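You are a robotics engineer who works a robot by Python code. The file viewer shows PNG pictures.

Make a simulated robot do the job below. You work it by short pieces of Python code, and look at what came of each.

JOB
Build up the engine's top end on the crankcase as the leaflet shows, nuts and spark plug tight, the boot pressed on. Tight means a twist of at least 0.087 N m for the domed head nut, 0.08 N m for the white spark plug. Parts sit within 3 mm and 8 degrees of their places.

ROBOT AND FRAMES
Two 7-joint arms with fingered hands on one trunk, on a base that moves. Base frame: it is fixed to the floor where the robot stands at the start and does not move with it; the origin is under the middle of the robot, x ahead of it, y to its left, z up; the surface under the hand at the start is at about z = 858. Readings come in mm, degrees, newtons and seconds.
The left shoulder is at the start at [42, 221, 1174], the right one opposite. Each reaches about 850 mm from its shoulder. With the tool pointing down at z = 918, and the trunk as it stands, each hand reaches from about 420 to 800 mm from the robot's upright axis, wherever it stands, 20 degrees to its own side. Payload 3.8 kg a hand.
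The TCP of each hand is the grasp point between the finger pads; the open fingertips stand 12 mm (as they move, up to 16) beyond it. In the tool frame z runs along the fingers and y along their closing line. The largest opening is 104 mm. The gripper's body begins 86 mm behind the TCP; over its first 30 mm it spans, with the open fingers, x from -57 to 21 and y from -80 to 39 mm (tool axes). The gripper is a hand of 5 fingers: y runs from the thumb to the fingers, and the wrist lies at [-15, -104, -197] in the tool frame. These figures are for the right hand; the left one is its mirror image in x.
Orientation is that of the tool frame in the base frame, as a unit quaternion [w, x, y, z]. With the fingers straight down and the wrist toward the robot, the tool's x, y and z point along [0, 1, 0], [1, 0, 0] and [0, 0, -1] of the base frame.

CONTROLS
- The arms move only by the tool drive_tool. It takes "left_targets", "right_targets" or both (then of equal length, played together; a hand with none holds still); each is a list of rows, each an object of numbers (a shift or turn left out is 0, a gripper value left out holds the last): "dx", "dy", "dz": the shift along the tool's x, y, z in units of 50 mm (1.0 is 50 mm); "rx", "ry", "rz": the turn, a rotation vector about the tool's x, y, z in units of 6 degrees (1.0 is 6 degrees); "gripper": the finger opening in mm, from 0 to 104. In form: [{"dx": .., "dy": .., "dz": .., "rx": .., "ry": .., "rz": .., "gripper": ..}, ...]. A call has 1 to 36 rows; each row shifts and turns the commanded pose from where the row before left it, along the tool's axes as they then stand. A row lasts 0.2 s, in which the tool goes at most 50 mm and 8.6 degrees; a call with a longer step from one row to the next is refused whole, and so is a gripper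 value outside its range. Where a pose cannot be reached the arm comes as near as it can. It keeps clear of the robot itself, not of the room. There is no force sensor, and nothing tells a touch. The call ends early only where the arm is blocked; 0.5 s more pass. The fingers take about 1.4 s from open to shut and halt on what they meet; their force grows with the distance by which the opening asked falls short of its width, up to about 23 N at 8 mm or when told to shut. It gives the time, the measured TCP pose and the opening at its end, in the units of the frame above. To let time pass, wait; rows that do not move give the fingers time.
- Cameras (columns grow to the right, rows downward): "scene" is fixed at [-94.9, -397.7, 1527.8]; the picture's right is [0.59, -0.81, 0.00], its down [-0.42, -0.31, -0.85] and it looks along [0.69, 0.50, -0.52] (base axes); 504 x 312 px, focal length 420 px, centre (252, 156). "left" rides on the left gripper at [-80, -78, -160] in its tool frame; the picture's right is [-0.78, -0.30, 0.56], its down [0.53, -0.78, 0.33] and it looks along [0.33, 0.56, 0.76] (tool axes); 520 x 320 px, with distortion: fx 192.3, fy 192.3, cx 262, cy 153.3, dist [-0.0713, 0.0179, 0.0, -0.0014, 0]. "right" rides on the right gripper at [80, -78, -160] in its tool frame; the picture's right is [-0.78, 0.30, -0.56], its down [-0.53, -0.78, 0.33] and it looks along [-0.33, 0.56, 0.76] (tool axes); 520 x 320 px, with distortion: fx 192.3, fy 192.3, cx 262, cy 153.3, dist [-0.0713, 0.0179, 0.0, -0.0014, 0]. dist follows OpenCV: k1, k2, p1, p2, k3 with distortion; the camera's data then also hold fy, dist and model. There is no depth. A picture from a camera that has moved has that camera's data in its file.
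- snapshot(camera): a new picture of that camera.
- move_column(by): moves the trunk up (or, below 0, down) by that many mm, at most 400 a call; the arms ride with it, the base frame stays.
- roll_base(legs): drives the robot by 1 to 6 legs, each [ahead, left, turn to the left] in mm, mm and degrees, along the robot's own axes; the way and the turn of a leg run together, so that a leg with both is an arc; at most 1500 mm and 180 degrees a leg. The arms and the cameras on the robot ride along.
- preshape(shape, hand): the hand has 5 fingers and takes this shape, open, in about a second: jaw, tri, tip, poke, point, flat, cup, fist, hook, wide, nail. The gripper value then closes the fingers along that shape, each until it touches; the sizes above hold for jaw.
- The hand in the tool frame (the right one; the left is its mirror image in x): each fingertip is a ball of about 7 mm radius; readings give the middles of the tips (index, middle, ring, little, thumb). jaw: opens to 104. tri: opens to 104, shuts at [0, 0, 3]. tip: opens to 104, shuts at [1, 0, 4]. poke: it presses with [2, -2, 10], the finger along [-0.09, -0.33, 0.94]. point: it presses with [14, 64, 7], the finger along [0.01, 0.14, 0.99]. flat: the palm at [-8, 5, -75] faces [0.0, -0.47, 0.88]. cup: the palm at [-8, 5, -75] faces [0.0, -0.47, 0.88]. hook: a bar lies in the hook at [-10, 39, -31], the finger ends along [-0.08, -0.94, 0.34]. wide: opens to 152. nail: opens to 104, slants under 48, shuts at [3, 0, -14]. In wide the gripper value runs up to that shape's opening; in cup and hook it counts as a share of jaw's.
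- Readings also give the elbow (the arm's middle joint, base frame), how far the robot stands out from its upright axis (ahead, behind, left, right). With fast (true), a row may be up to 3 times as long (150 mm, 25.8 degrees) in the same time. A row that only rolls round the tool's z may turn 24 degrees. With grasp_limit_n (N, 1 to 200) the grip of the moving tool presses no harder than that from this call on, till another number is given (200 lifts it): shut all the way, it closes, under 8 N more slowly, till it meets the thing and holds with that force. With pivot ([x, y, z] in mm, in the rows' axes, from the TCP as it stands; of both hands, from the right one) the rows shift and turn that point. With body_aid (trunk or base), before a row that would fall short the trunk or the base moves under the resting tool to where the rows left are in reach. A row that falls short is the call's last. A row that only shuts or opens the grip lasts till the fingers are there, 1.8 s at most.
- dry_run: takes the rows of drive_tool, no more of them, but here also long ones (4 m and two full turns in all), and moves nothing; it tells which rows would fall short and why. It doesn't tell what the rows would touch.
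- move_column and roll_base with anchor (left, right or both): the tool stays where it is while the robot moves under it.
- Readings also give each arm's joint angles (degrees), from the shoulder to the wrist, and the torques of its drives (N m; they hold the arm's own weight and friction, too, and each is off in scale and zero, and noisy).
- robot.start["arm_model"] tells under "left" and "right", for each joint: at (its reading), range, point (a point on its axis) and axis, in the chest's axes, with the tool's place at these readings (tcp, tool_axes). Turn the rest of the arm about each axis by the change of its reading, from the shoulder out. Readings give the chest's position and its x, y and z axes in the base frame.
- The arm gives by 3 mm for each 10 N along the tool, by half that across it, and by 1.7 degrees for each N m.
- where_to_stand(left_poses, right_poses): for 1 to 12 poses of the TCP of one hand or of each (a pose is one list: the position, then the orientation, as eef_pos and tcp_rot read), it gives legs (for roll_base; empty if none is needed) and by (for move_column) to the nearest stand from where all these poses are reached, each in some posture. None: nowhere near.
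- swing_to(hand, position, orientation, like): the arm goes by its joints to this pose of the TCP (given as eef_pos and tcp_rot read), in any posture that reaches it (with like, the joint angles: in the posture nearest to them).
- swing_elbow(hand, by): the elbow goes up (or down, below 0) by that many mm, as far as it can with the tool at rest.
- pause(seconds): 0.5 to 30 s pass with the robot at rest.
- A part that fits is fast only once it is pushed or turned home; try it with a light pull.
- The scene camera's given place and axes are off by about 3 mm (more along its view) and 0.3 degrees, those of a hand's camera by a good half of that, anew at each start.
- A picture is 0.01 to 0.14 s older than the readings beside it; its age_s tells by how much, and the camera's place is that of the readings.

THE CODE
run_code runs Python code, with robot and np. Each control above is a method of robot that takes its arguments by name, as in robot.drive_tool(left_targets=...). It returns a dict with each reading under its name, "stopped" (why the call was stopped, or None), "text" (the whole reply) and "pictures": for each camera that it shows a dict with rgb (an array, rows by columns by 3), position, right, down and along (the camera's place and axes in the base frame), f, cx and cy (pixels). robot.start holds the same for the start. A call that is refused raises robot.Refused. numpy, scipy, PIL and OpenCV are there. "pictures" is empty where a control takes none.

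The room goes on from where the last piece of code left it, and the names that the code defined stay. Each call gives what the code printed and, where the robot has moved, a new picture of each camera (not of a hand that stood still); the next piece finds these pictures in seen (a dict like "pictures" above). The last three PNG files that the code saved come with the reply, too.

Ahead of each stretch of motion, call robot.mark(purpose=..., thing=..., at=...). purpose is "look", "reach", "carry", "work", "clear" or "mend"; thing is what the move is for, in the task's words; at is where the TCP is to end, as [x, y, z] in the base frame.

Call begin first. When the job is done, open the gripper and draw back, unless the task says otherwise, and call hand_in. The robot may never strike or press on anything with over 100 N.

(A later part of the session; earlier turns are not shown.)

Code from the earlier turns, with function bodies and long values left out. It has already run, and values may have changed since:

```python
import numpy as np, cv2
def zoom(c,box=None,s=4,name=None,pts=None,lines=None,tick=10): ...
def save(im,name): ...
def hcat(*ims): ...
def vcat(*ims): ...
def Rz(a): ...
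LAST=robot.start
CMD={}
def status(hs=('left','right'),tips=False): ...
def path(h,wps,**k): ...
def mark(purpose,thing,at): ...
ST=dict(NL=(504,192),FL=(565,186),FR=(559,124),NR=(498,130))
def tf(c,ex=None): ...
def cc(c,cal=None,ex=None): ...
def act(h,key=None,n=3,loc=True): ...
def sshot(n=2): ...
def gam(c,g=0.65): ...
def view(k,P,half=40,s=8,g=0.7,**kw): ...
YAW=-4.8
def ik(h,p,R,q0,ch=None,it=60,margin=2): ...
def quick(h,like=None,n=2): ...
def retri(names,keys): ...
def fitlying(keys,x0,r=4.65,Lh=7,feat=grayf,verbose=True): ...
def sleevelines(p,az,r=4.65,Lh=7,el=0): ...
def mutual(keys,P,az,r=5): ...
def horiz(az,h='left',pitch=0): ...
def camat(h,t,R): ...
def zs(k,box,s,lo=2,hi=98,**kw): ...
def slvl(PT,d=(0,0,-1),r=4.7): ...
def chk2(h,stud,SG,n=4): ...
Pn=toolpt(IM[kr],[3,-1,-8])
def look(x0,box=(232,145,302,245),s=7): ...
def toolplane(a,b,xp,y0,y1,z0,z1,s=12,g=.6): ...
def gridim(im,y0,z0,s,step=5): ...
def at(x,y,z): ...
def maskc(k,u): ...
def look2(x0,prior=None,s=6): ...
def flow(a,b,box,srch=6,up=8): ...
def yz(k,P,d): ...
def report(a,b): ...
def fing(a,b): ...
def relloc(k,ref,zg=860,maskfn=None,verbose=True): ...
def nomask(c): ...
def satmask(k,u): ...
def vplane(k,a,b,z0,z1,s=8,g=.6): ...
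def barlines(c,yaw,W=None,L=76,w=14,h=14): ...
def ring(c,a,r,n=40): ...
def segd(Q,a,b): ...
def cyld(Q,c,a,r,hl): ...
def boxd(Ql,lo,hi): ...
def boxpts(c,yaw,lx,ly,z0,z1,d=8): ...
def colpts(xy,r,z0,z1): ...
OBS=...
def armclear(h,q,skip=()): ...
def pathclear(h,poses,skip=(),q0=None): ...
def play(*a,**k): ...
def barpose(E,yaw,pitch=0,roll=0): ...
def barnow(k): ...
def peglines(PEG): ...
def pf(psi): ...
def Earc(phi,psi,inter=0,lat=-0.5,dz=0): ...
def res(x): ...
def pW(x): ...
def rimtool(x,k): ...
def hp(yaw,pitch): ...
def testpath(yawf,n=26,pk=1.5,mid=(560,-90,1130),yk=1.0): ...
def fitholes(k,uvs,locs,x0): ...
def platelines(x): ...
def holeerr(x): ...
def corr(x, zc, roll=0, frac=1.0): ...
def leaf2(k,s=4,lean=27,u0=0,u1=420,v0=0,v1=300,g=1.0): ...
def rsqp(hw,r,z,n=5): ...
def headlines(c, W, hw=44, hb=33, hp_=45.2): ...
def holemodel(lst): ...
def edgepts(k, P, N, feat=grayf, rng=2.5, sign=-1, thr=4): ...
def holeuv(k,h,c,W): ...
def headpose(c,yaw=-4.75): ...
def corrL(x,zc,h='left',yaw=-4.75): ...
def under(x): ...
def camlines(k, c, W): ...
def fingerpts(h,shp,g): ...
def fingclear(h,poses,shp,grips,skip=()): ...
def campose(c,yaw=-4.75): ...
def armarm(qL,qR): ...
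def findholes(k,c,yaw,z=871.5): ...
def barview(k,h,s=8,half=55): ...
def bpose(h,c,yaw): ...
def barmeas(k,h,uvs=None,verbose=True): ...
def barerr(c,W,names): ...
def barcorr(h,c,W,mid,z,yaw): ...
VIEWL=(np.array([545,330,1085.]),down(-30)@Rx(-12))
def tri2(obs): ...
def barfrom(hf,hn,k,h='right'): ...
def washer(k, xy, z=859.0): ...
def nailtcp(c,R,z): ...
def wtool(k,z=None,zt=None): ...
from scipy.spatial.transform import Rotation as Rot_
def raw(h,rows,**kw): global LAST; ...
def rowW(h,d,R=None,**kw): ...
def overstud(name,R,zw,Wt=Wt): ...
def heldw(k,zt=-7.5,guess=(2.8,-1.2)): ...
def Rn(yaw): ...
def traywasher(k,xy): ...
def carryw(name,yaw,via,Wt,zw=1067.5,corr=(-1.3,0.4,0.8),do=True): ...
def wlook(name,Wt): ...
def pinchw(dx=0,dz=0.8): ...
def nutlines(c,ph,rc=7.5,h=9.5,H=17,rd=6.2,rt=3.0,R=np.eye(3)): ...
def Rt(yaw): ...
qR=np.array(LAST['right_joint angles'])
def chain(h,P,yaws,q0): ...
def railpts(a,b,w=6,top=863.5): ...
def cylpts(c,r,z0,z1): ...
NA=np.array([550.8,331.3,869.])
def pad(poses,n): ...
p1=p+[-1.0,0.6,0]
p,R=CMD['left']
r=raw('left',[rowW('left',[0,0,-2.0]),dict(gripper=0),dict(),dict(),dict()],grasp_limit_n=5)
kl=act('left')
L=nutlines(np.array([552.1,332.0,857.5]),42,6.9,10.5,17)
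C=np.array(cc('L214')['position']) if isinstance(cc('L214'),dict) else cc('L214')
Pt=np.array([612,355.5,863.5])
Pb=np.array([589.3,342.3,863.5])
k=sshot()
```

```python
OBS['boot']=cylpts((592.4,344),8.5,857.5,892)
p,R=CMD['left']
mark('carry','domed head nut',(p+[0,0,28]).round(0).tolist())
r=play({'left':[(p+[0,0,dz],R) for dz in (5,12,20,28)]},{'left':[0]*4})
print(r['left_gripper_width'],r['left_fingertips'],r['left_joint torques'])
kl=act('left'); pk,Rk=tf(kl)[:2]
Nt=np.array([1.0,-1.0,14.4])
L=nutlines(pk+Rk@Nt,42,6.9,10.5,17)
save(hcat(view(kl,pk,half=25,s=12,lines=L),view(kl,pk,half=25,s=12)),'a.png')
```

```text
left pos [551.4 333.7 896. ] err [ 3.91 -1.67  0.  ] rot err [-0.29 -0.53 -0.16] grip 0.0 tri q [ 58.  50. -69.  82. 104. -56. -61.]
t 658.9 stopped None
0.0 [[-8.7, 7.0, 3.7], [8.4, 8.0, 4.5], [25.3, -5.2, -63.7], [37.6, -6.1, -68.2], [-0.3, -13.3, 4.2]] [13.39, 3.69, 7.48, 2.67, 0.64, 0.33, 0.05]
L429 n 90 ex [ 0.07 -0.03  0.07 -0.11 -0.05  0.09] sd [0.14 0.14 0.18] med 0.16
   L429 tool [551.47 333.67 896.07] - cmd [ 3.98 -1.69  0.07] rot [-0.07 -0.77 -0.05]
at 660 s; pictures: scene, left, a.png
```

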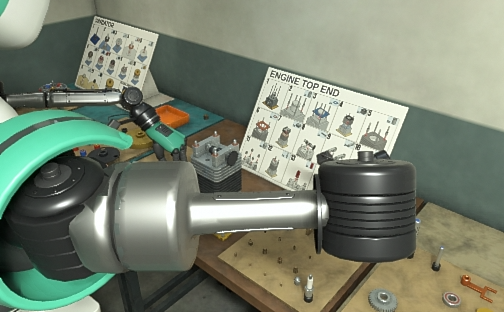

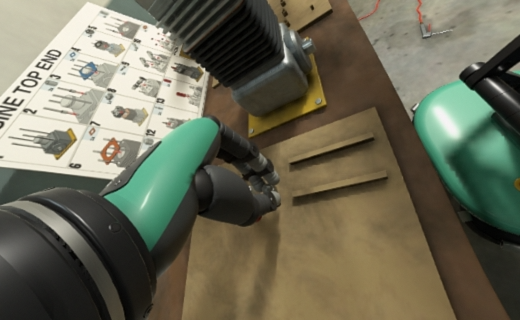

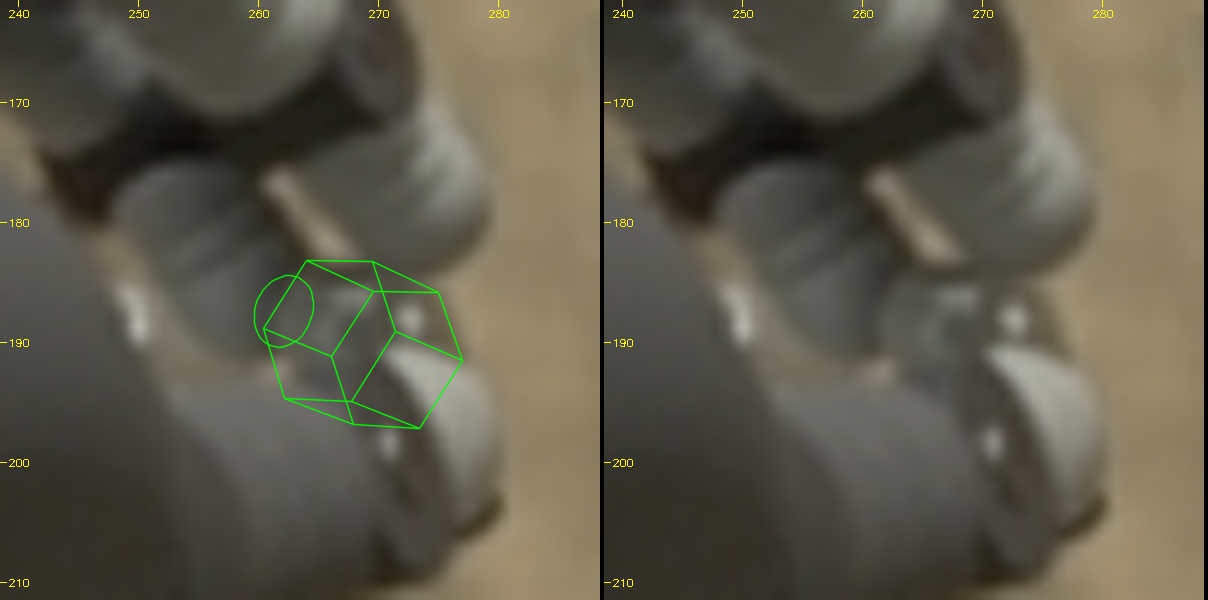

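```python
k2=quick('left'); 
r=robot.snapshot(camera='left'); print(r['time_s'],r['left_fingertips'],r['right_gripper_width'])
save(hcat(zoom(gam('L429',0.7),(250,170,290,210),s=14),zoom(gam(k2,0.7),(250,170,290,210),s=14)),'a.png')
print(VIEWL)
for k in ('R239','R240','R241','R324'):
    p_,R_=tf(k)[:2]; print(k,p_.round(0),R_.round(2).tolist())
qR=np.array(LAST['right_joint angles'])
def camview(h,p,R,P):
    sx=1 if h=='right' else -1
    c=p+R@np.array([80*sx,-78,-160.]); rt=R@np.array([-0.78,0.30*sx,-0.56*sx]); dn=R@np.array([-0.53*sx,-0.78,0.33]); al=R@np.array([-0.33*sx,0.56,0.76])
    d=P-c; return c.round(0),(262+192*(d@rt)/(d@al)).round(0),(153+192*(d@dn)/(d@al)).round(0),np.linalg.norm(d).round(0),np.degrees(np.arcsin(-d[2]/np.linalg.norm(d))).round(0)
Pn=np.array([*ST['FL'],1066.])
for yaw,pitch,pp in ((45,0,(560,20,1010)),(45,20,(560,20,1010)),(45,35,(560,20,1030)),(30,35,(540,10,1030)),(30,50,(540,10,1040)),(45,50,(570,10,1040))):
    R_=hp(yaw,pitch); q,e=ik('right',np.array(pp,float),R_,qR)
    print(yaw,pitch,pp,R_[:,2].round(2),q.round(0),round(e,1),camview('right',np.array(pp,float),R_,Pn),armclear('right',q)[0])
```

```text
Traceback (most recent call last):
  File "code397", line 2, in <module>
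    r=robot.snapshot(camera='left'); print(r['time_s'],r['left_fingertips'],r['right_gripper_width'])
                                           ~^^^^^^^^^^
KeyError: 'time_s'
at 663 s; pictures: none, as the robot has not moved
```

```python
save(hcat(zoom(gam('L429',0.7),(250,170,290,210),s=14),zoom(gam(k2,0.7),(250,170,290,210),s=14)),'a.png')
print(VIEWL)
for k in ('R239','R240','R241','R324'):
    p_,R_=tf(k)[:2]; print(k,p_.round(0),R_.round(2).tolist())
qR=np.array(LAST['right_joint angles'])
def camview(h,p,R,P):
    sx=1 if h=='right' else -1
    c=p+R@np.array([80*sx,-78,-160.]); rt=R@np.array([-0.78,0.30*sx,-0.56*sx]); dn=R@np.array([-0.53*sx,-0.78,0.33]); al=R@np.array([-0.33*sx,0.56,0.76])
    d=P-c; return c.round(0),(262+192*(d@rt)/(d@al)).round(0),(153+192*(d@dn)/(d@al)).round(0),np.linalg.norm(d).round(0),np.degrees(np.arcsin(-d[2]/np.linalg.norm(d))).round(0)
Pn=np.array([*ST['FL'],1066.])
for yaw,pitch,pp in ((45,0,(560,20,1010)),(45,20,(560,20,1010)),(45,35,(560,20,1030)),(30,35,(540,10,1030)),(30,50,(540,10,1040)),(45,50,(570,10,1040))):
    R_=hp(yaw,pitch); q,e=ik('right',np.array(pp,float),R_,qR)
    print(yaw,pitch,pp,R_[:,2].round(2),q.round(0),round(e,1),camview('right',np.array(pp,float),R_,Pn),armclear('right',q)[0])
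```

```text
(array([ 545.,  330., 1085.]), array([[ 0.5 ,  0.85,  0.18],
       [ 0.87, -0.49, -0.1 ],
       [ 0.  ,  0.21, -0.98]]))
R239 [504. 388. 880.] [[-0.5, 0.87, -0.0], [0.87, 0.5, 0.01], [0.01, 0.0, -1.0]]
R240 [503. 391. 854.] [[-0.5, 0.87, -0.0], [0.87, 0.5, 0.01], [0.01, 0.0, -1.0]]
R241 [502. 391. 873.] [[-0.5, 0.87, -0.0], [0.87, 0.5, 0.01], [0.01, 0.0, -1.0]]
R324 [568.  -2. 872.] [[0.09, 0.99, -0.08], [1.0, -0.09, 0.01], [0.0, -0.08, -1.0]]
45 0 (560, 20, 1010) [ 0.  0. -1.] [ 127.   50. -135.  112. -101.   25. -154.] 0.7 (array([ 448.,   21., 1170.]), np.float64(234.0), np.float64(4.0), np.float64(226.0), np.float64(27.0)) (96.2, 'body', 'studs')
45 20 (560, 20, 1010) [ 0.24  0.24 -0.94] [ 116.   59. -135.  111.  -97.    6. -170.] 0.0 (array([ 413.,  -14., 1134.]), np.float64(221.0), np.float64(36.0), np.float64(259.0), np.float64(15.0)) (81.1, 'body', 'camshaft')
45 35 (560, 20, 1030) [ 0.41  0.41 -0.82] [  90.   71. -109.  113. -134.   -1. -146.] 0.0 (array([ 393.,  -34., 1116.]), np.float64(201.0), np.float64(72.0), np.float64(282.0), np.float64(10.0)) (106.5, 'body', 'camshaft')
30 35 (540, 10, 1030) [ 0.5   0.29 -0.82] [  21.   67.  -36.  126. -157.   25. -137.] 0.0 (array([ 365.,    1., 1116.]), np.float64(180.0), np.float64(58.0), np.float64(275.0), np.float64(11.0)) (110.0, 'body', 'camshaft')
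30 50 (540, 10, 1040) [ 0.66  0.38 -0.64] [  -4.   47.  -12.  125. -146.   13. -170.] 0.0 (array([ 350.,   -7., 1083.]), np.float64(166.0), np.float64(84.0), np.float64(288.0), np.float64(3.0)) (121.3, 'body', 'camshaft')
45 50 (570, 10, 1040) [ 0.54  0.54 -0.64] [  63.   72.  -86.  109. -126.  -17. -162.] 0.0 (array([ 391.,  -56., 1083.]), np.float64(176.0), np.float64(91.0), np.float64(297.0), np.float64(3.0)) (115.9, 'wrist', 'plug')
at 663 s; pictures: a.png
```

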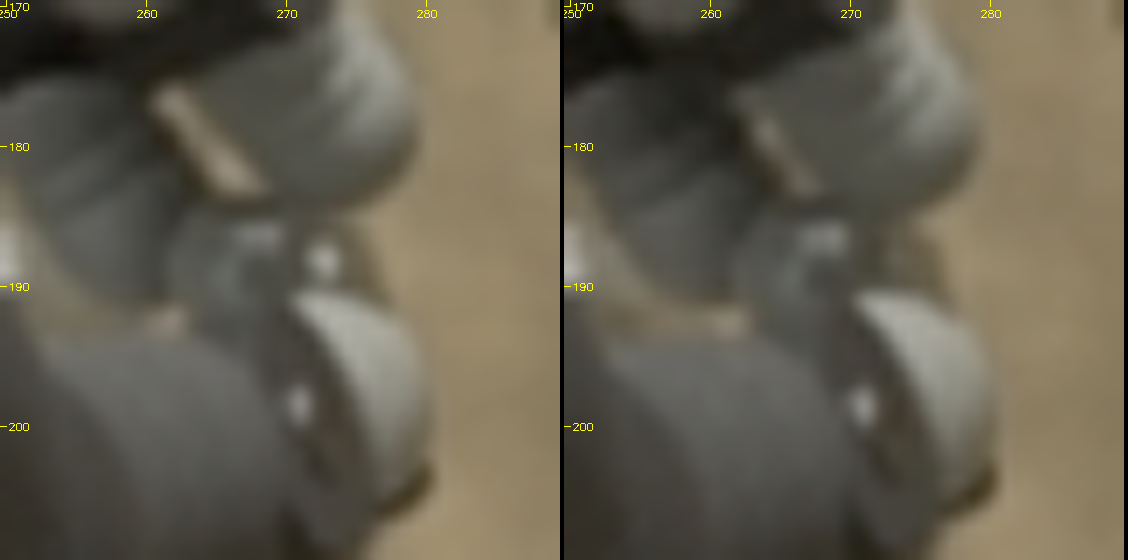

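```python
VIEWR=(np.array([528,30,1026.]),hp(0,20))
Nt=np.array([0.5,-1.5,14.4])
def pathq(h,poses,q0=None):
    q=np.array(LAST[h+'_joint angles']) if q0 is None else q0; out=[]
    for p_,R_ in poses:
        q,e=ik(h,p_,R_,q); out.append(q.copy())
    return out
p,R=CMD['left']; RL=Rt(70)
pL=np.array([*ST['FL'],1068.])-RL@Nt+[-2.5,1.5,0]
posesL=path('left',[(p+[0,0,70],Rt(-55)),(np.array([552,300,1060.]),Rt(-5)),(pL+[0,25,22],Rt(55)),(pL,RL)],v=25,w=8,blend=30)
p,R=CMD['right']
posesR=path('right',[(p+[-20,20,45],None),(np.array([560,-40,1020.]),None),VIEWR],v=25,blend=40)
n=max(len(posesL),len(posesR)); print(len(posesL),len(posesR))
print(pathclear('left',posesL),pathclear('right',posesR))
qs1=pathq('left',pad(posesL,n)); qs2=pathq('right',pad(posesR,n))
print([armarm(a,b) for a,b in zip(qs1,qs2)][::2])
print([ (y,armarm(q,qs2[-1])) for y,q,e in chain('left',np.array([*ST['FL'],1068.]),range(70,-130,-20),qs1[-1])])
print(camview('right',*VIEWR,Pn))
gR=[max(24,90-8*i) for i in range(n)]
d=play({'left':pad(posesL,n),'right':pad(posesR,n)},{'left':[0]*n,'right':gR},dry=True)
```

```text
20 13
((93.9, 'body', 'head', 1, 0.0), array([ 103.,    4., -102.,   74.,   76., -112.,  134.])) ((76.4, 'body', 'camshaft', 12, 0.0), array([ 104.,   53., -118.,  130., -158.,   69.,  -81.]))
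[382, 362, 318, 242, 154, 92, 104, 92, 96, 78]
[(70, 62), (50, 68), (30, 58), (10, 70), (-10, 60), (-30, 61), (-50, 87), (-70, 107), (-90, 104), (-110, 99)]
(array([ 400.,  110., 1150.]), np.float64(136.0), np.float64(32.0), np.float64(199.0), np.float64(25.0))
every row is in reach
left fingertips at the last pose, as now bent (base frame): [[572.0, 189.0, 1079.0], [557.0, 197.0, 1078.0], [535.0, 187.0, 1145.0], [523.0, 190.0, 1151.0], [559.0, 174.0, 1078.0]]
right fingertips at the last pose, as now bent (base frame): [[584.0, 37.0, 1042.0], [586.0, 20.0, 1041.0], [503.0, 4.0, 1076.0], [500.0, -7.0, 1081.0], [474.0, 29.0, 1003.0]]
at 665 s; pictures: scene
```

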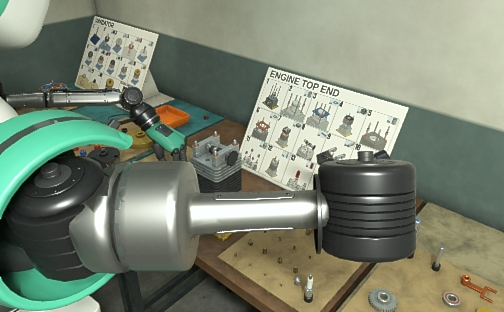

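```python
mark('carry','domed head nut',pL.round(0).tolist())
r=play({'left':pad(posesL,n),'right':pad(posesR,n)},{'left':[0]*n,'right':gR})
print(r['left_fingertips'])
kl=act('left'); kr=act('right')
pk,Rk=tf(kl)[:2]; Nb=pk+Rk@Nt; print(Nb,Nb[:2]-ST['FL'])
s=np.array([*ST['FL'],1061.5]); ez=np.array([0,0,1.])
def studl(name): 
    s=np.array([*ST[name],1061.5]); return [ring(s,ez,2.0),ring(s-[0,0,9.3],ez,7)]
L=nutlines(Nb,42+148,6.9,10.5,17)+studl('FL')
save(vcat(hcat(view(kl,s+[0,0,8],half=24,s=12,lines=L),view(kl,s+[0,0,8],half=24,s=12)),hcat(view(kr,s+[0,0,8],half=24,s=12,lines=L),view(kr,s+[0,0,8],half=24,s=12))),'a.png')
```

```text
left pos [ 562.   185.8 1081.7] err [ 0.32 -1.77 -0.76] rot err [-0.   -0.16 -0.17] grip 1.0 tri q [  99.    5.  -97.   74.   70. -115.  133.]
right pos [ 529.    28.6 1025.3] err [ 1.  -1.4 -0.7] rot err [-0.13  0.3  -0.19] grip 23.8 tri q [ 105.   53. -119.  130. -158.   68.  -80.]
t 670.4 stopped None
[[-8.2, 5.6, 3.6], [8.4, 8.0, 4.5], [24.7, -6.4, -62.7], [36.8, -6.5, -67.3], [-1.5, -13.6, 3.7]]
L431 n 36 ex [-0.17  0.74  0.2   0.08 -0.02  0.01] sd [0.26 0.25 0.22] med 0.24
   L431 tool [ 561.83  186.54 1081.9 ] - cmd [ 0.15 -1.03 -0.56] rot [-0.04  0.   -0.25]
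R432 n 68 ex [-0.81  0.65 -0.5  -0.03  0.08 -0.  ] sd [0.14 0.18 0.33] med 0.11
   R432 tool [ 528.19   29.25 1024.8 ] - cmd [ 0.19 -0.75 -1.2 ] rot [ 0.17  0.42 -0.18]
[ 561.1   186.   1067.44] [-2.36  0.46]
at 670 s; pictures: scene, right, left, a.png
```

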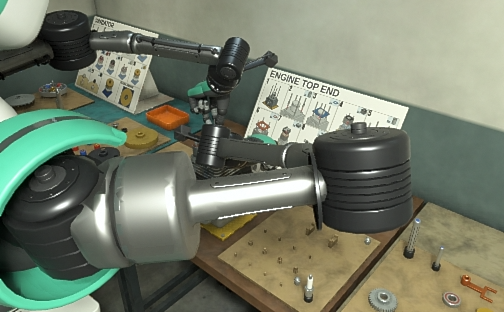

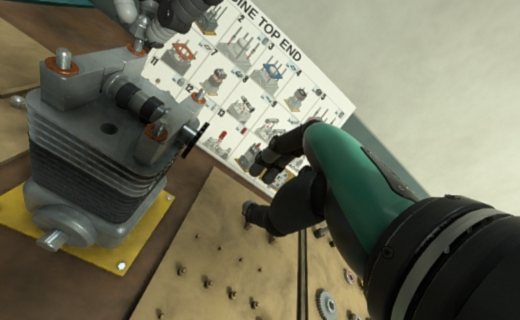

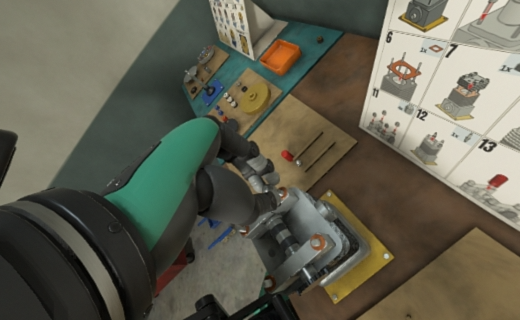

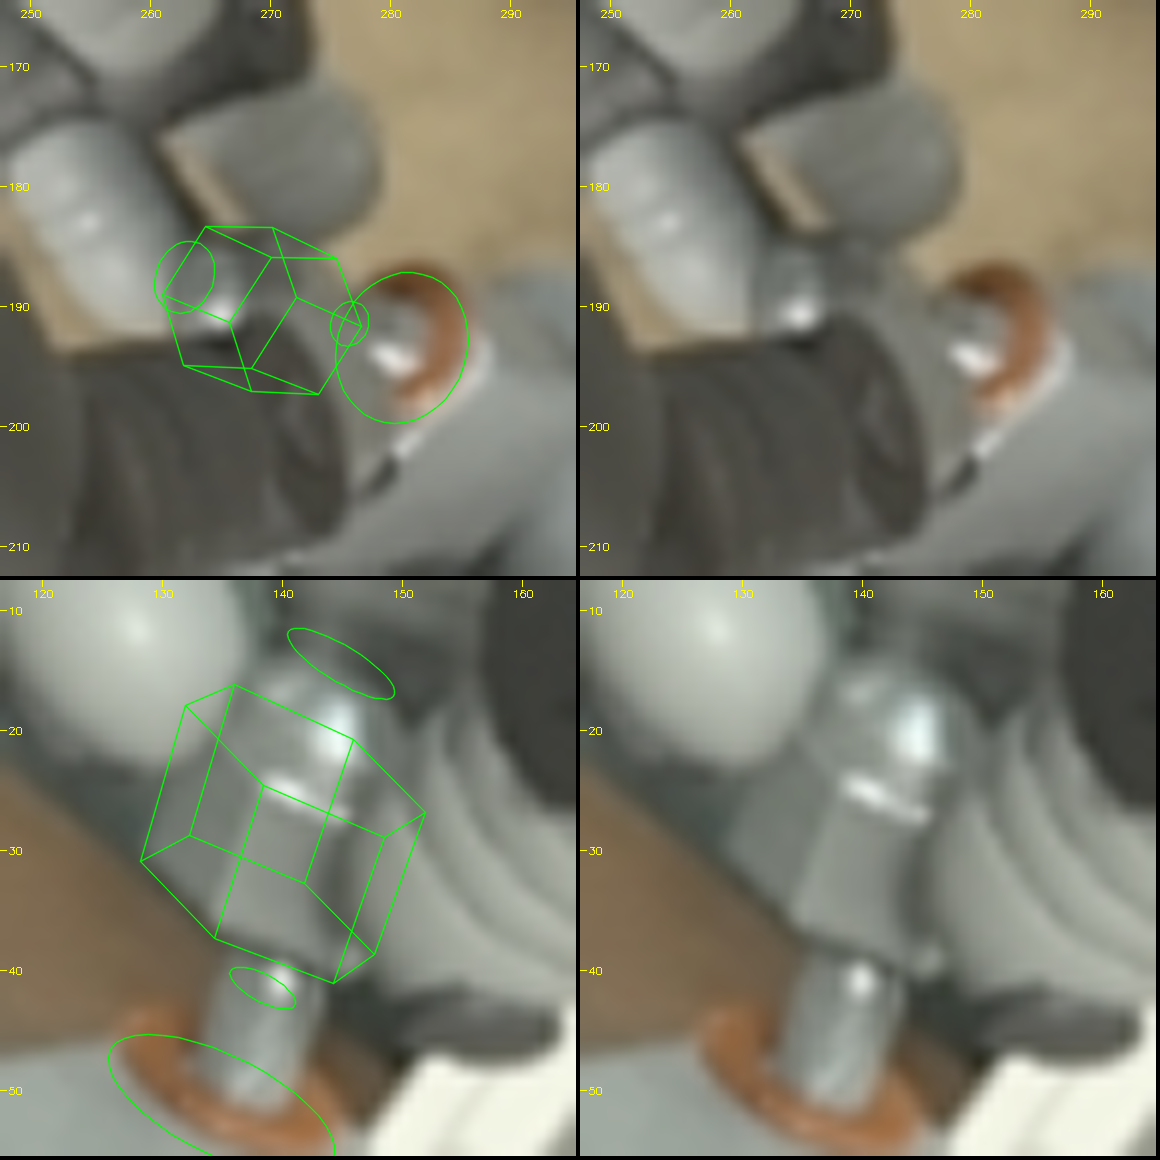

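```python
def studfull(name,top=1061.5,r=2.9):
    s=np.array([*ST[name],top]); L=[ring(s,ez,1.8),ring(np.array([*ST[name],1052.2]),ez,r),ring(np.array([*ST[name],1052.2]),ez,6.9),np.array([s,s-[0,0,9.3]])]
    return L
ims=[view(kr,np.array([*ST[n_],1057.]),half=16,s=14,lines=studfull(n_)) for n_ in ('NL','FL','NR','FR')]
save(vcat(hcat(ims[0],ims[1]),hcat(ims[2],ims[3])),'a.png')
```

```text
at 670 s; pictures: a.png
```

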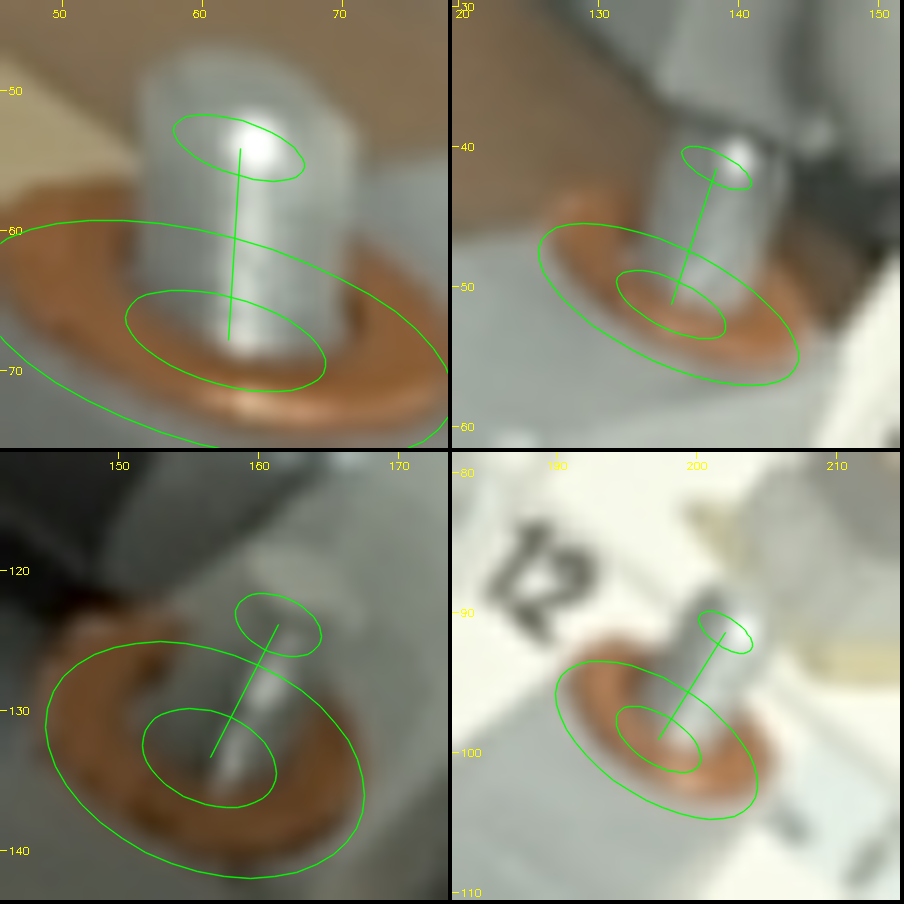

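```python
ZW=1053.3; ZT=1063.2
def studl(name): 
    return [ring(np.array([*ST[name],ZT]),ez,2.0),ring(np.array([*ST[name],ZW]),ez,2.9),ring(np.array([*ST[name],ZW]),ez,6.9)]
def nutlook(h,name,Nt,ph,Nb=None,half=20,s_=13):
    o='right' if h=='left' else 'left'
    ka=act(h); kb=act(o); pk,Rk=tf(ka)[:2]
    N=pk+Rk@Nt if Nb is None else np.array(Nb,float)
    print('nut model',(pk+Rk@Nt).round(2),'off',((pk+Rk@Nt)[:2]-ST[name]).round(2),LAST[h+'_fingertips'][:2],LAST[h+'_fingertips'][4],'tq',LAST[h+'_joint torques'])
    L=nutlines(N,ph,6.7,10.5,16.5)+studl(name); c=np.array([*ST[name],1066.])
    save(vcat(hcat(view(ka,c,half=half,s=s_,lines=L),view(ka,c,half=half,s=s_)),hcat(view(kb,c,half=half,s=s_,lines=L),view(kb,c,half=half,s=s_))),'a.png')
    return ka,kb
p,R=CMD['left']
p1=p+[2.8,-1.0,-2.5]
mark('carry','domed head nut',p1.round(0).tolist())
r=play({'left':[(p+[2,-0.7,-1],R),(p1,R)]},{'left':[0,0]})
Nt=np.array([1.2,-1.2,14.4])
ka,kb=nutlook('left','FL',Nt,190)
```

```text
left pos [ 565.4  184.7 1079.8] err [ 0.92 -1.87 -0.16] rot err [-0.02 -0.27 -0.29] grip 1.0 tri q [ 102.    4. -100.   73.   74. -113.  133.]
t 671.3 stopped None
L433 n 37 ex [-0.43 -0.04 -0.08  0.01  0.01 -0.01] sd [0.25 0.25 0.22] med 0.26
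   L433 tool [ 564.97  184.66 1079.72] - cmd [ 0.48 -1.91 -0.24] rot [-0.04  0.   -0.29]
R434 n 67 ex [-0.93  0.67 -1.02 -0.03  0.01  0.01] sd [0.14 0.19 0.36] med 0.12
   R434 tool [ 528.57   28.77 1024.68] - cmd [ 0.57 -1.23 -1.32] rot [ 0.18  0.33 -0.17]
nut model [ 563.69  184.65 1065.27] off [ 0.23 -0.89] [[-8.2, 5.6, 3.6], [8.4, 8.0, 4.5]] [-1.5, -13.6, 3.7] tq [14.75, 1.46, 6.72, -0.87, -0.68, -0.45, 0.1]
at 671 s; pictures: scene, left, a.png
```

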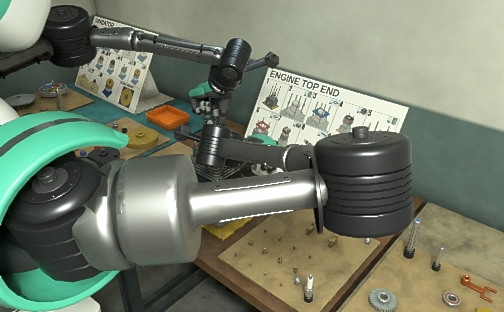

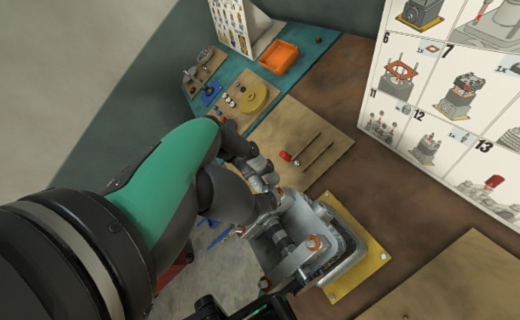

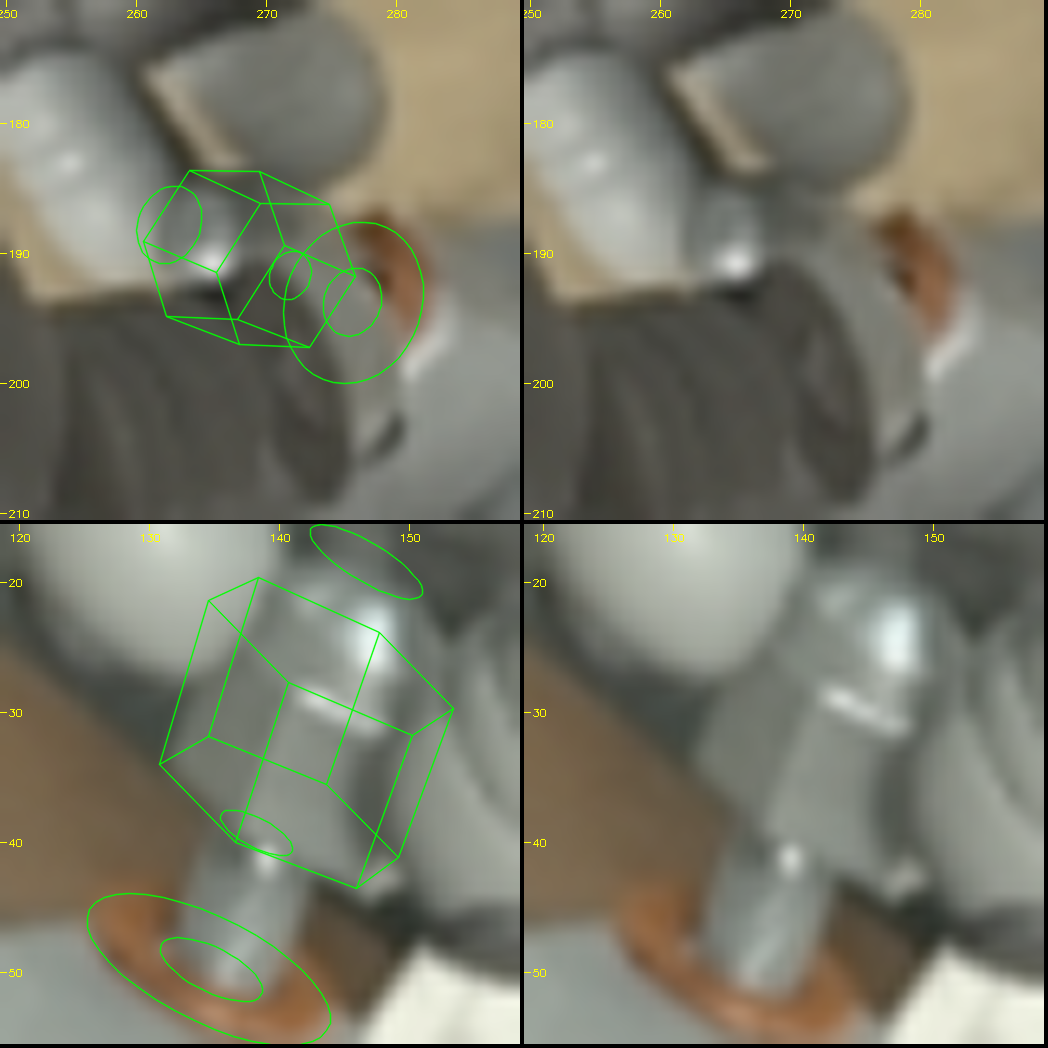

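```python
p,R=CMD['left']
p1=p+[-0.4,0.9,-4.5]
mark('carry','domed head nut',p1.round(0).tolist())
r=play({'left':[(p+[-0.4,0.9,-0.5],R),(p+[-0.4,0.9,-2.5],R),(p1,R)]},{'left':[0]*3})
ka,kb=nutlook('left','FL',Nt,190)
```

```text
left pos [ 564.7  185.9 1077.3] err [ 0.62 -1.57  1.84] rot err [-0.02 -0.27 -0.29] grip 0.1 tri q [ 105.    4. -105.   73.   78. -109.  134.]
t 673.0 stopped None
L435 n 36 ex [-0.41  0.78 -1.37  0.11  0.04 -0.05] sd [0.25 0.24 0.22] med 0.26
   L435 tool [ 564.29  186.68 1075.93] - cmd [ 0.21 -0.79  0.48] rot [-0.07  0.   -0.31]
R436 n 67 ex [-0.83  0.68 -0.83 -0.03  0.01  0.01] sd [0.14 0.18 0.35] med 0.11
   R436 tool [ 528.57   28.78 1024.47] - cmd [ 0.57 -1.22 -1.53] rot [ 0.21  0.36 -0.18]
nut model [ 563.01  186.66 1061.49] off [-0.45  1.12] [[-8.2, 5.6, 3.6], [7.5, 8.7, 5.1]] [-1.1, -11.8, 4.9] tq [15.65, 2.43, 6.28, -0.93, -0.59, -0.69, 0.13]
at 673 s; pictures: scene, left, a.png
```

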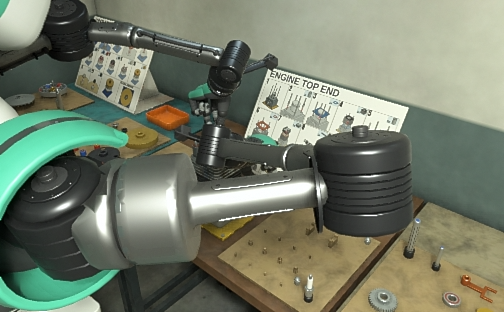

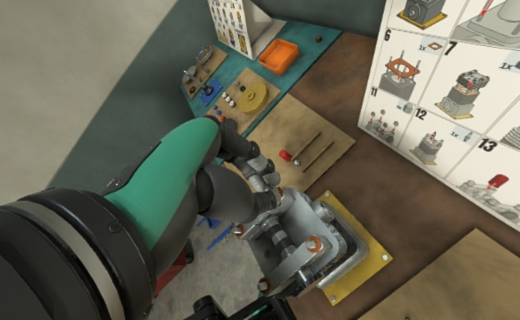

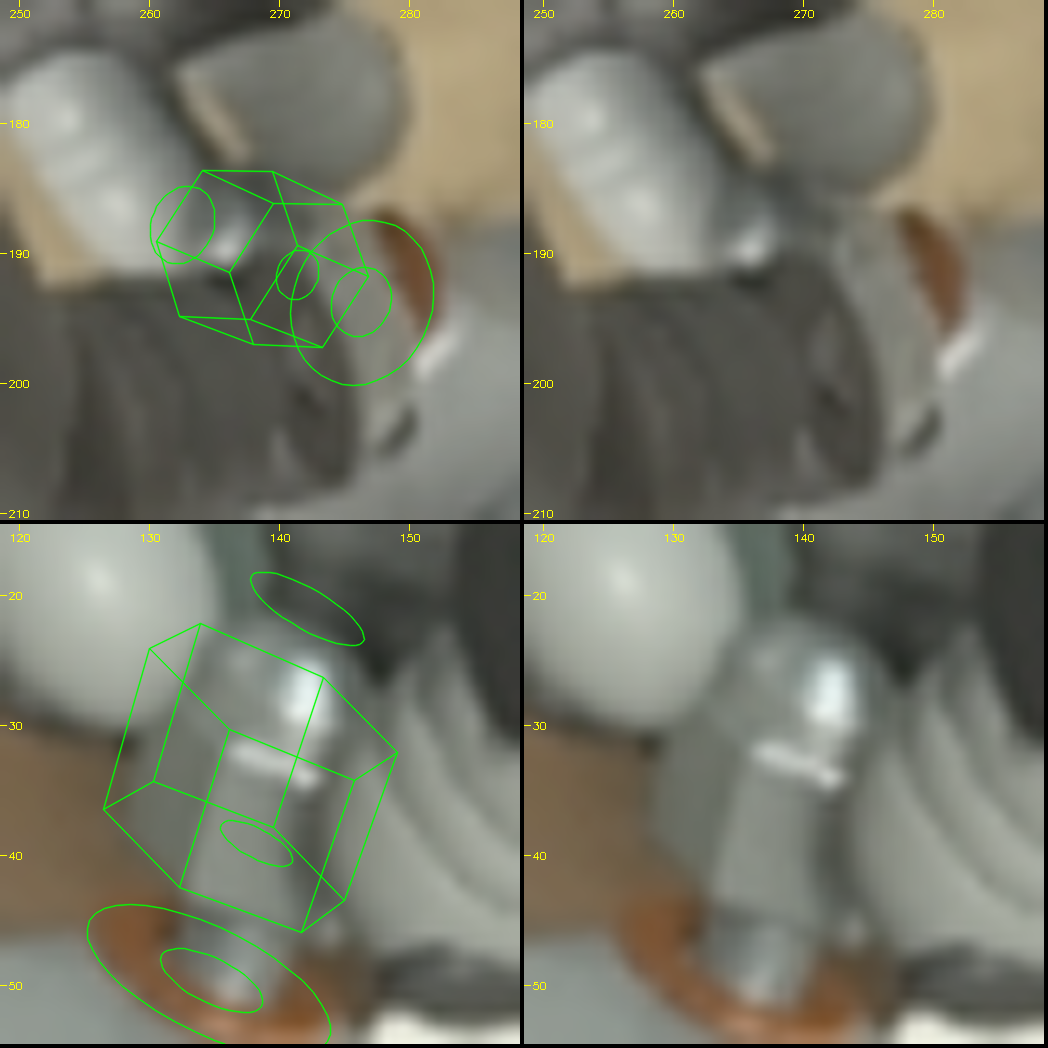

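```python
def rowsfrom(h,poses,grips):
    p,R=CMD[h]; rows=[]
    for (p2,R2),g in zip(poses,grips):
        d=R.T@(np.array(p2)-p)/50; rv=np.degrees(Rot_.from_matrix(R.T@R2).as_rotvec())/6
        w=dict(dx=d[0],dy=d[1],dz=d[2],rx=rv[0],ry=rv[1],rz=rv[2])
        w={k_:float(v) for k_,v in w.items() if abs(v)>1e-7}
        if g is not None: w['gripper']=float(g)
        rows.append(w); p,R=np.array(p2),R2
    return rows
def curyaw(h):
    y=CMD[h][1][:,1]; return np.degrees(np.arctan2(y[1],y[0]))
def rollposes(h,deg,dz=0,dxy=(0,0),Nt=(0,0,14),step=12,start=None):
    p,R=CMD[h] if start is None else start; Nt=np.array(Nt,float); c=p+R@Nt
    n=int(np.ceil(abs(deg)/step))+1
    w=np.ones(n); w[0]=w[-1]=0.5; t=np.cumsum(w)/w.sum()
    out=[]
    for u in t:
        R2=Rz(deg*u)@R
        out.append((c+np.array([dxy[0],dxy[1],dz])*u-R2@Nt,R2))
    return out
Nt=np.array([0.2,-0.6,15.0])
poses=rollposes('left',-60,dz=-3.0,dxy=(-0.6,-0.3),Nt=Nt,step=8.4)
mark('work','domed head nut',poses[-1][0].round(0).tolist())
r=raw('left',rowsfrom('left',poses,[0]*len(poses)))
status()
ka,kb=nutlook('left','FL',Nt,130,Nb=[*ST['FL'],1058])
```

```text
left pos [ 562.5  186.5 1074.6] err [-0.71 -0.68  2.14] rot err [ 0.14 -0.73 -0.51] grip 0.8 tri q [ 110.   26. -108.  104.   61.  -76.   95.]
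right pos [ 528.9   28.2 1025.3] err [ 0.9 -1.8 -0.7] rot err [ 0.03  0.3  -0.16] grip 23.8 tri q [ 104.   53. -118.  130. -158.   69.  -81.]
t 675.3 stopped None
L437 n 81 ex [ 0.52  0.19  0.29 -0.08 -0.11 -0.07] sd [0.17 0.16 0.21] med 0.11
   L437 tool [ 563.02  186.69 1074.89] - cmd [-0.19 -0.49  2.43] rot [ 0.32 -0.53 -0.55]
R438 n 71 ex [-0.92  0.56 -0.98 -0.01  0.01  0.03] sd [0.13 0.18 0.34] med 0.13
   R438 tool [ 527.98   28.76 1024.32] - cmd [-0.02 -1.24 -1.68] rot [ 0.23  0.36 -0.15]
nut model [ 563.31  187.   1059.88] off [-0.15  1.46] [[-8.8, 7.1, 4.7], [9.0, 6.4, 4.8]] [-1.8, -10.6, 3.0] tq [13.06, 1.85, 6.19, -1.08, -0.69, -0.26, 0.02]
at 675 s; pictures: scene, left, a.png
```

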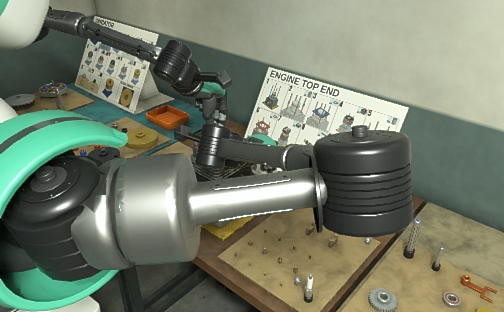

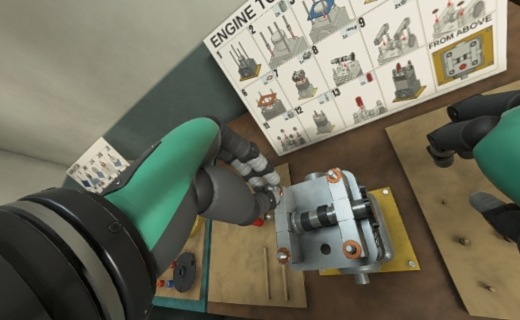

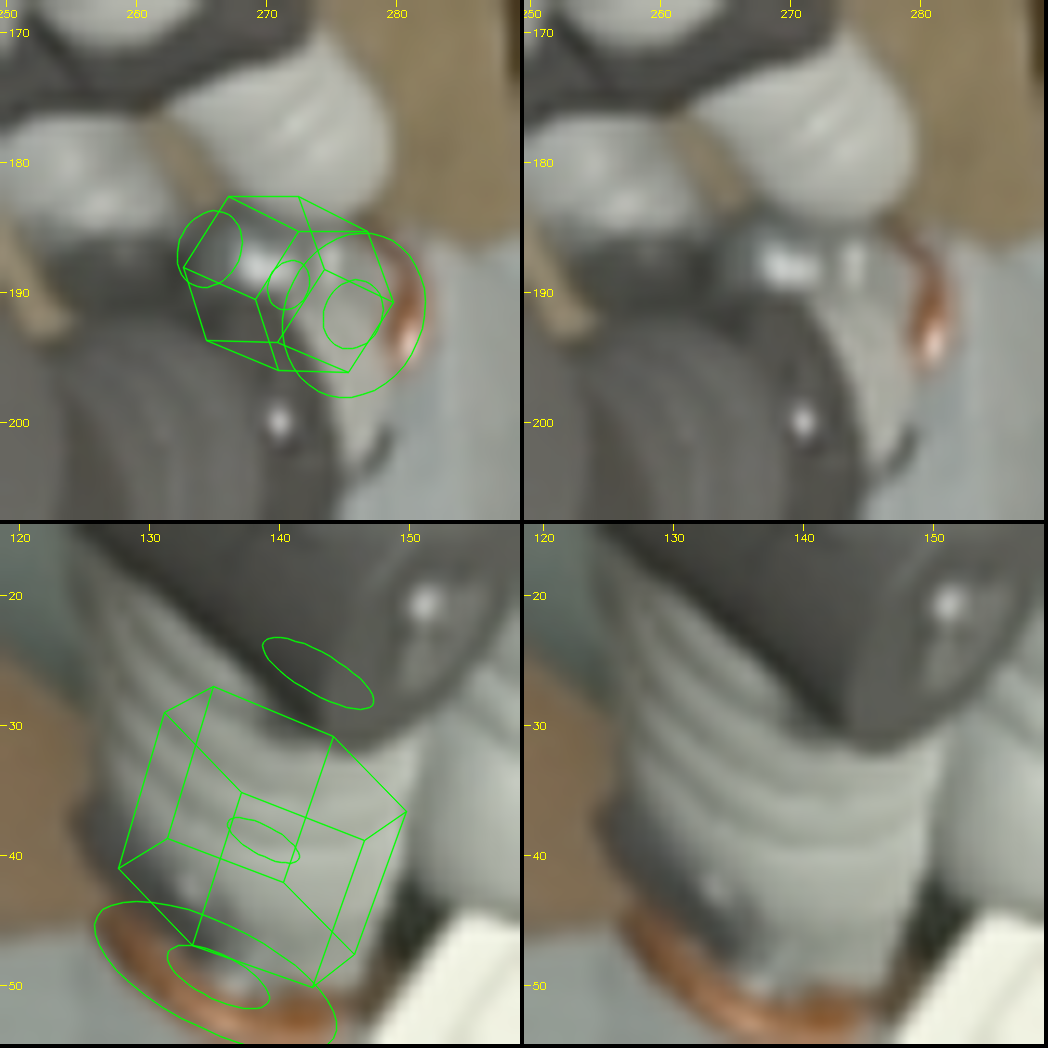

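```python
def backposes(h,name,yaw,z,err,Nt=(0,0.5,0),step=14,tilt=None,P=None):
    p,R=CMD[h]; Nt=np.array(Nt,float); c0=p+R@Nt
    c1=np.array([*(ST[name] if P is None else P),z])-np.array([err[0],err[1],0])
    deg=yaw-YAW[h]
    out=rollposes(h,deg,dz=c1[2]-c0[2],dxy=(c1-c0)[:2],Nt=Nt,step=step)
    return out
YAW={'left':10.0,'right':0.0}
poses=backposes('left','FL',65,1069.0,(0.4,-1.3),Nt=(0,0,0),step=14)
mark('reach','domed head nut',poses[-1][0].round(0).tolist())
rows=[dict(gripper=20),dict()]+rowsfrom('left',poses,[20]*len(poses))
r=raw('left',rows,fast=True,grasp_limit_n=12); YAW['left']=65
status()
ka,kb=nutlook('left','FL',Nt,130,Nb=[*ST['FL'],1057])
```

```text
left pos [ 562.9  186.  1069.7] err [-0.16 -0.84  0.7 ] rot err [-0.28 -0.45  0.14] grip 21.3 tri q [ 106.    5. -106.   77.   77. -107.  132.]
right pos [ 529.2   28.4 1025.6] err [ 1.2 -1.6 -0.4] rot err [-0.13  0.3  -0.19] grip 23.8 tri q [ 105.   54. -118.  130. -157.   69.  -81.]
t 678.1 stopped None
L439 n 37 ex [ 0.3  -0.06 -0.49  0.1   0.1  -0.04] sd [0.23 0.26 0.23] med 0.23
   L439 tool [ 563.2   185.94 1069.21] - cmd [ 0.14 -0.9   0.21] rot [-0.42 -0.13  0.08]
R440 n 61 ex [-0.74  0.72 -0.83 -0.03  0.02 -0.01] sd [0.14 0.17 0.34] med 0.11
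   R440 tool [ 528.46   29.12 1024.77] - cmd [ 0.46 -0.88 -1.23] rot [ 0.18  0.33 -0.19]
nut model [ 563.14  186.08 1054.19] off [-0.32  0.54] [[-8.7, 16.6, 3.5], [8.1, 16.8, 3.8]] [0.0, -18.6, 3.0] tq [15.85, 2.0, 6.53, -1.14, -0.7, -0.48, 0.1]
at 678 s; pictures: scene, left, a.png
```

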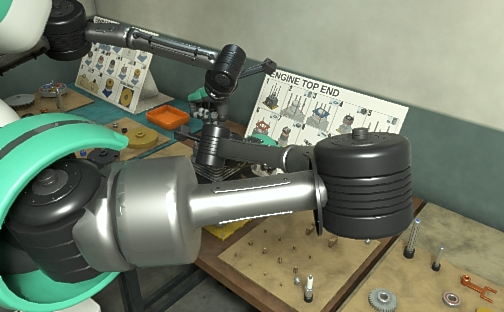

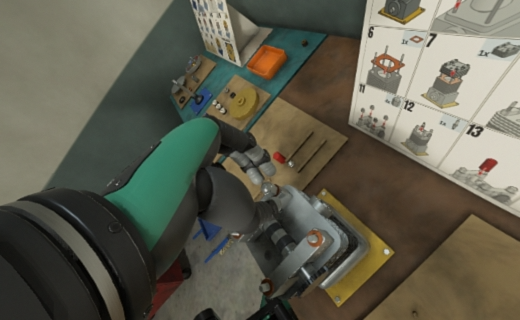

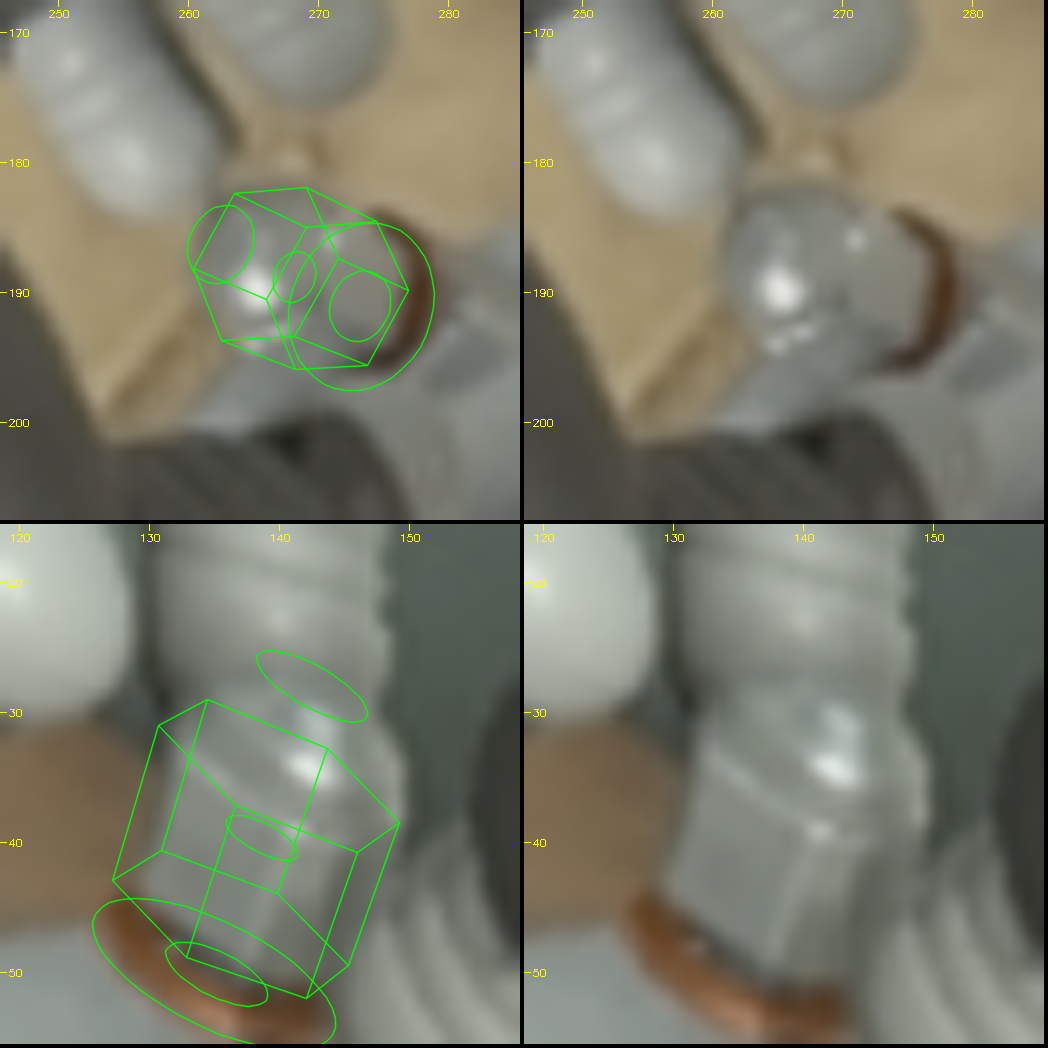

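```python
poses=rollposes('left',-180,dz=-0.8,dxy=(-1.0,0),Nt=(0,0,0),step=14)
print(pathclear('left',poses)[0],min(fingclear('left',poses,'tri',[3]*len(poses),skip=('studs','barL'))))
d=robot.dry_run(left_targets=rowsfrom('left',poses,[0]*len(poses))); print(d['text'][:200])
mark('work','domed head nut',poses[-1][0].round(0).tolist())
r=raw('left',[dict(gripper=0),dict(),dict()]+rowsfrom('left',poses,[0]*len(poses)),fast=True,grasp_limit_n=12); YAW['left']=-115
status()
ka,kb=nutlook('left','FL',Nt,150,Nb=[*ST['FL'],1056.5])
```

```text
(89.9, 'body', 'studs', 4, 0.0) (-1, 'studs')
every row is in reach
left fingertips at the last pose, as now bent (base frame): [[547.0, 174.0, 1065.0], [563.0, 167.0, 1065.0], [589.0, 184.0, 1123.0], [599.0, 180.0, 1130.0], [570.0, 202.0, 1064.0
left pos [ 563.2  186.  1068. ] err [ 1.14 -0.84 -0.2 ] rot err [-0.41 -0.57 -0.05] grip 3.4 tri q [ 91.  23. -87.  61. 127. -82. -79.]
right pos [ 529.5   29.  1025.3] err [ 1.5 -1.  -0.7] rot err [-0.13  0.3  -0.19] grip 23.8 tri q [ 104.   53. -118.  130. -157.   69.  -81.]
t 682.6 stopped None
L441 n 28 ex [ 1.7  -0.6   1.31 -0.02 -0.05 -0.07] sd [0.3  0.23 0.21] med 0.18
   L441 tool [ 564.9   185.4  1069.31] - cmd [ 2.84 -1.44  1.11] rot [-0.32 -0.66 -0.1 ]
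R442 n 63 ex [-0.67  0.51 -1.12  0.01 -0.    0.02] sd [0.13 0.17 0.34] med 0.12
   R442 tool [ 528.83   29.51 1024.18] - cmd [ 0.83 -0.49 -1.82] rot [ 0.19  0.36 -0.15]
nut model [ 565.17  185.06 1054.31] off [ 1.71 -0.48] [[-8.6, 6.8, 3.1], [10.2, 4.3, 3.3]] [0.7, -11.1, 3.4] tq [16.37, -1.62, 7.13, 2.05, 1.45, -0.21, 0.21]
at 683 s; pictures: scene, left, a.png
```

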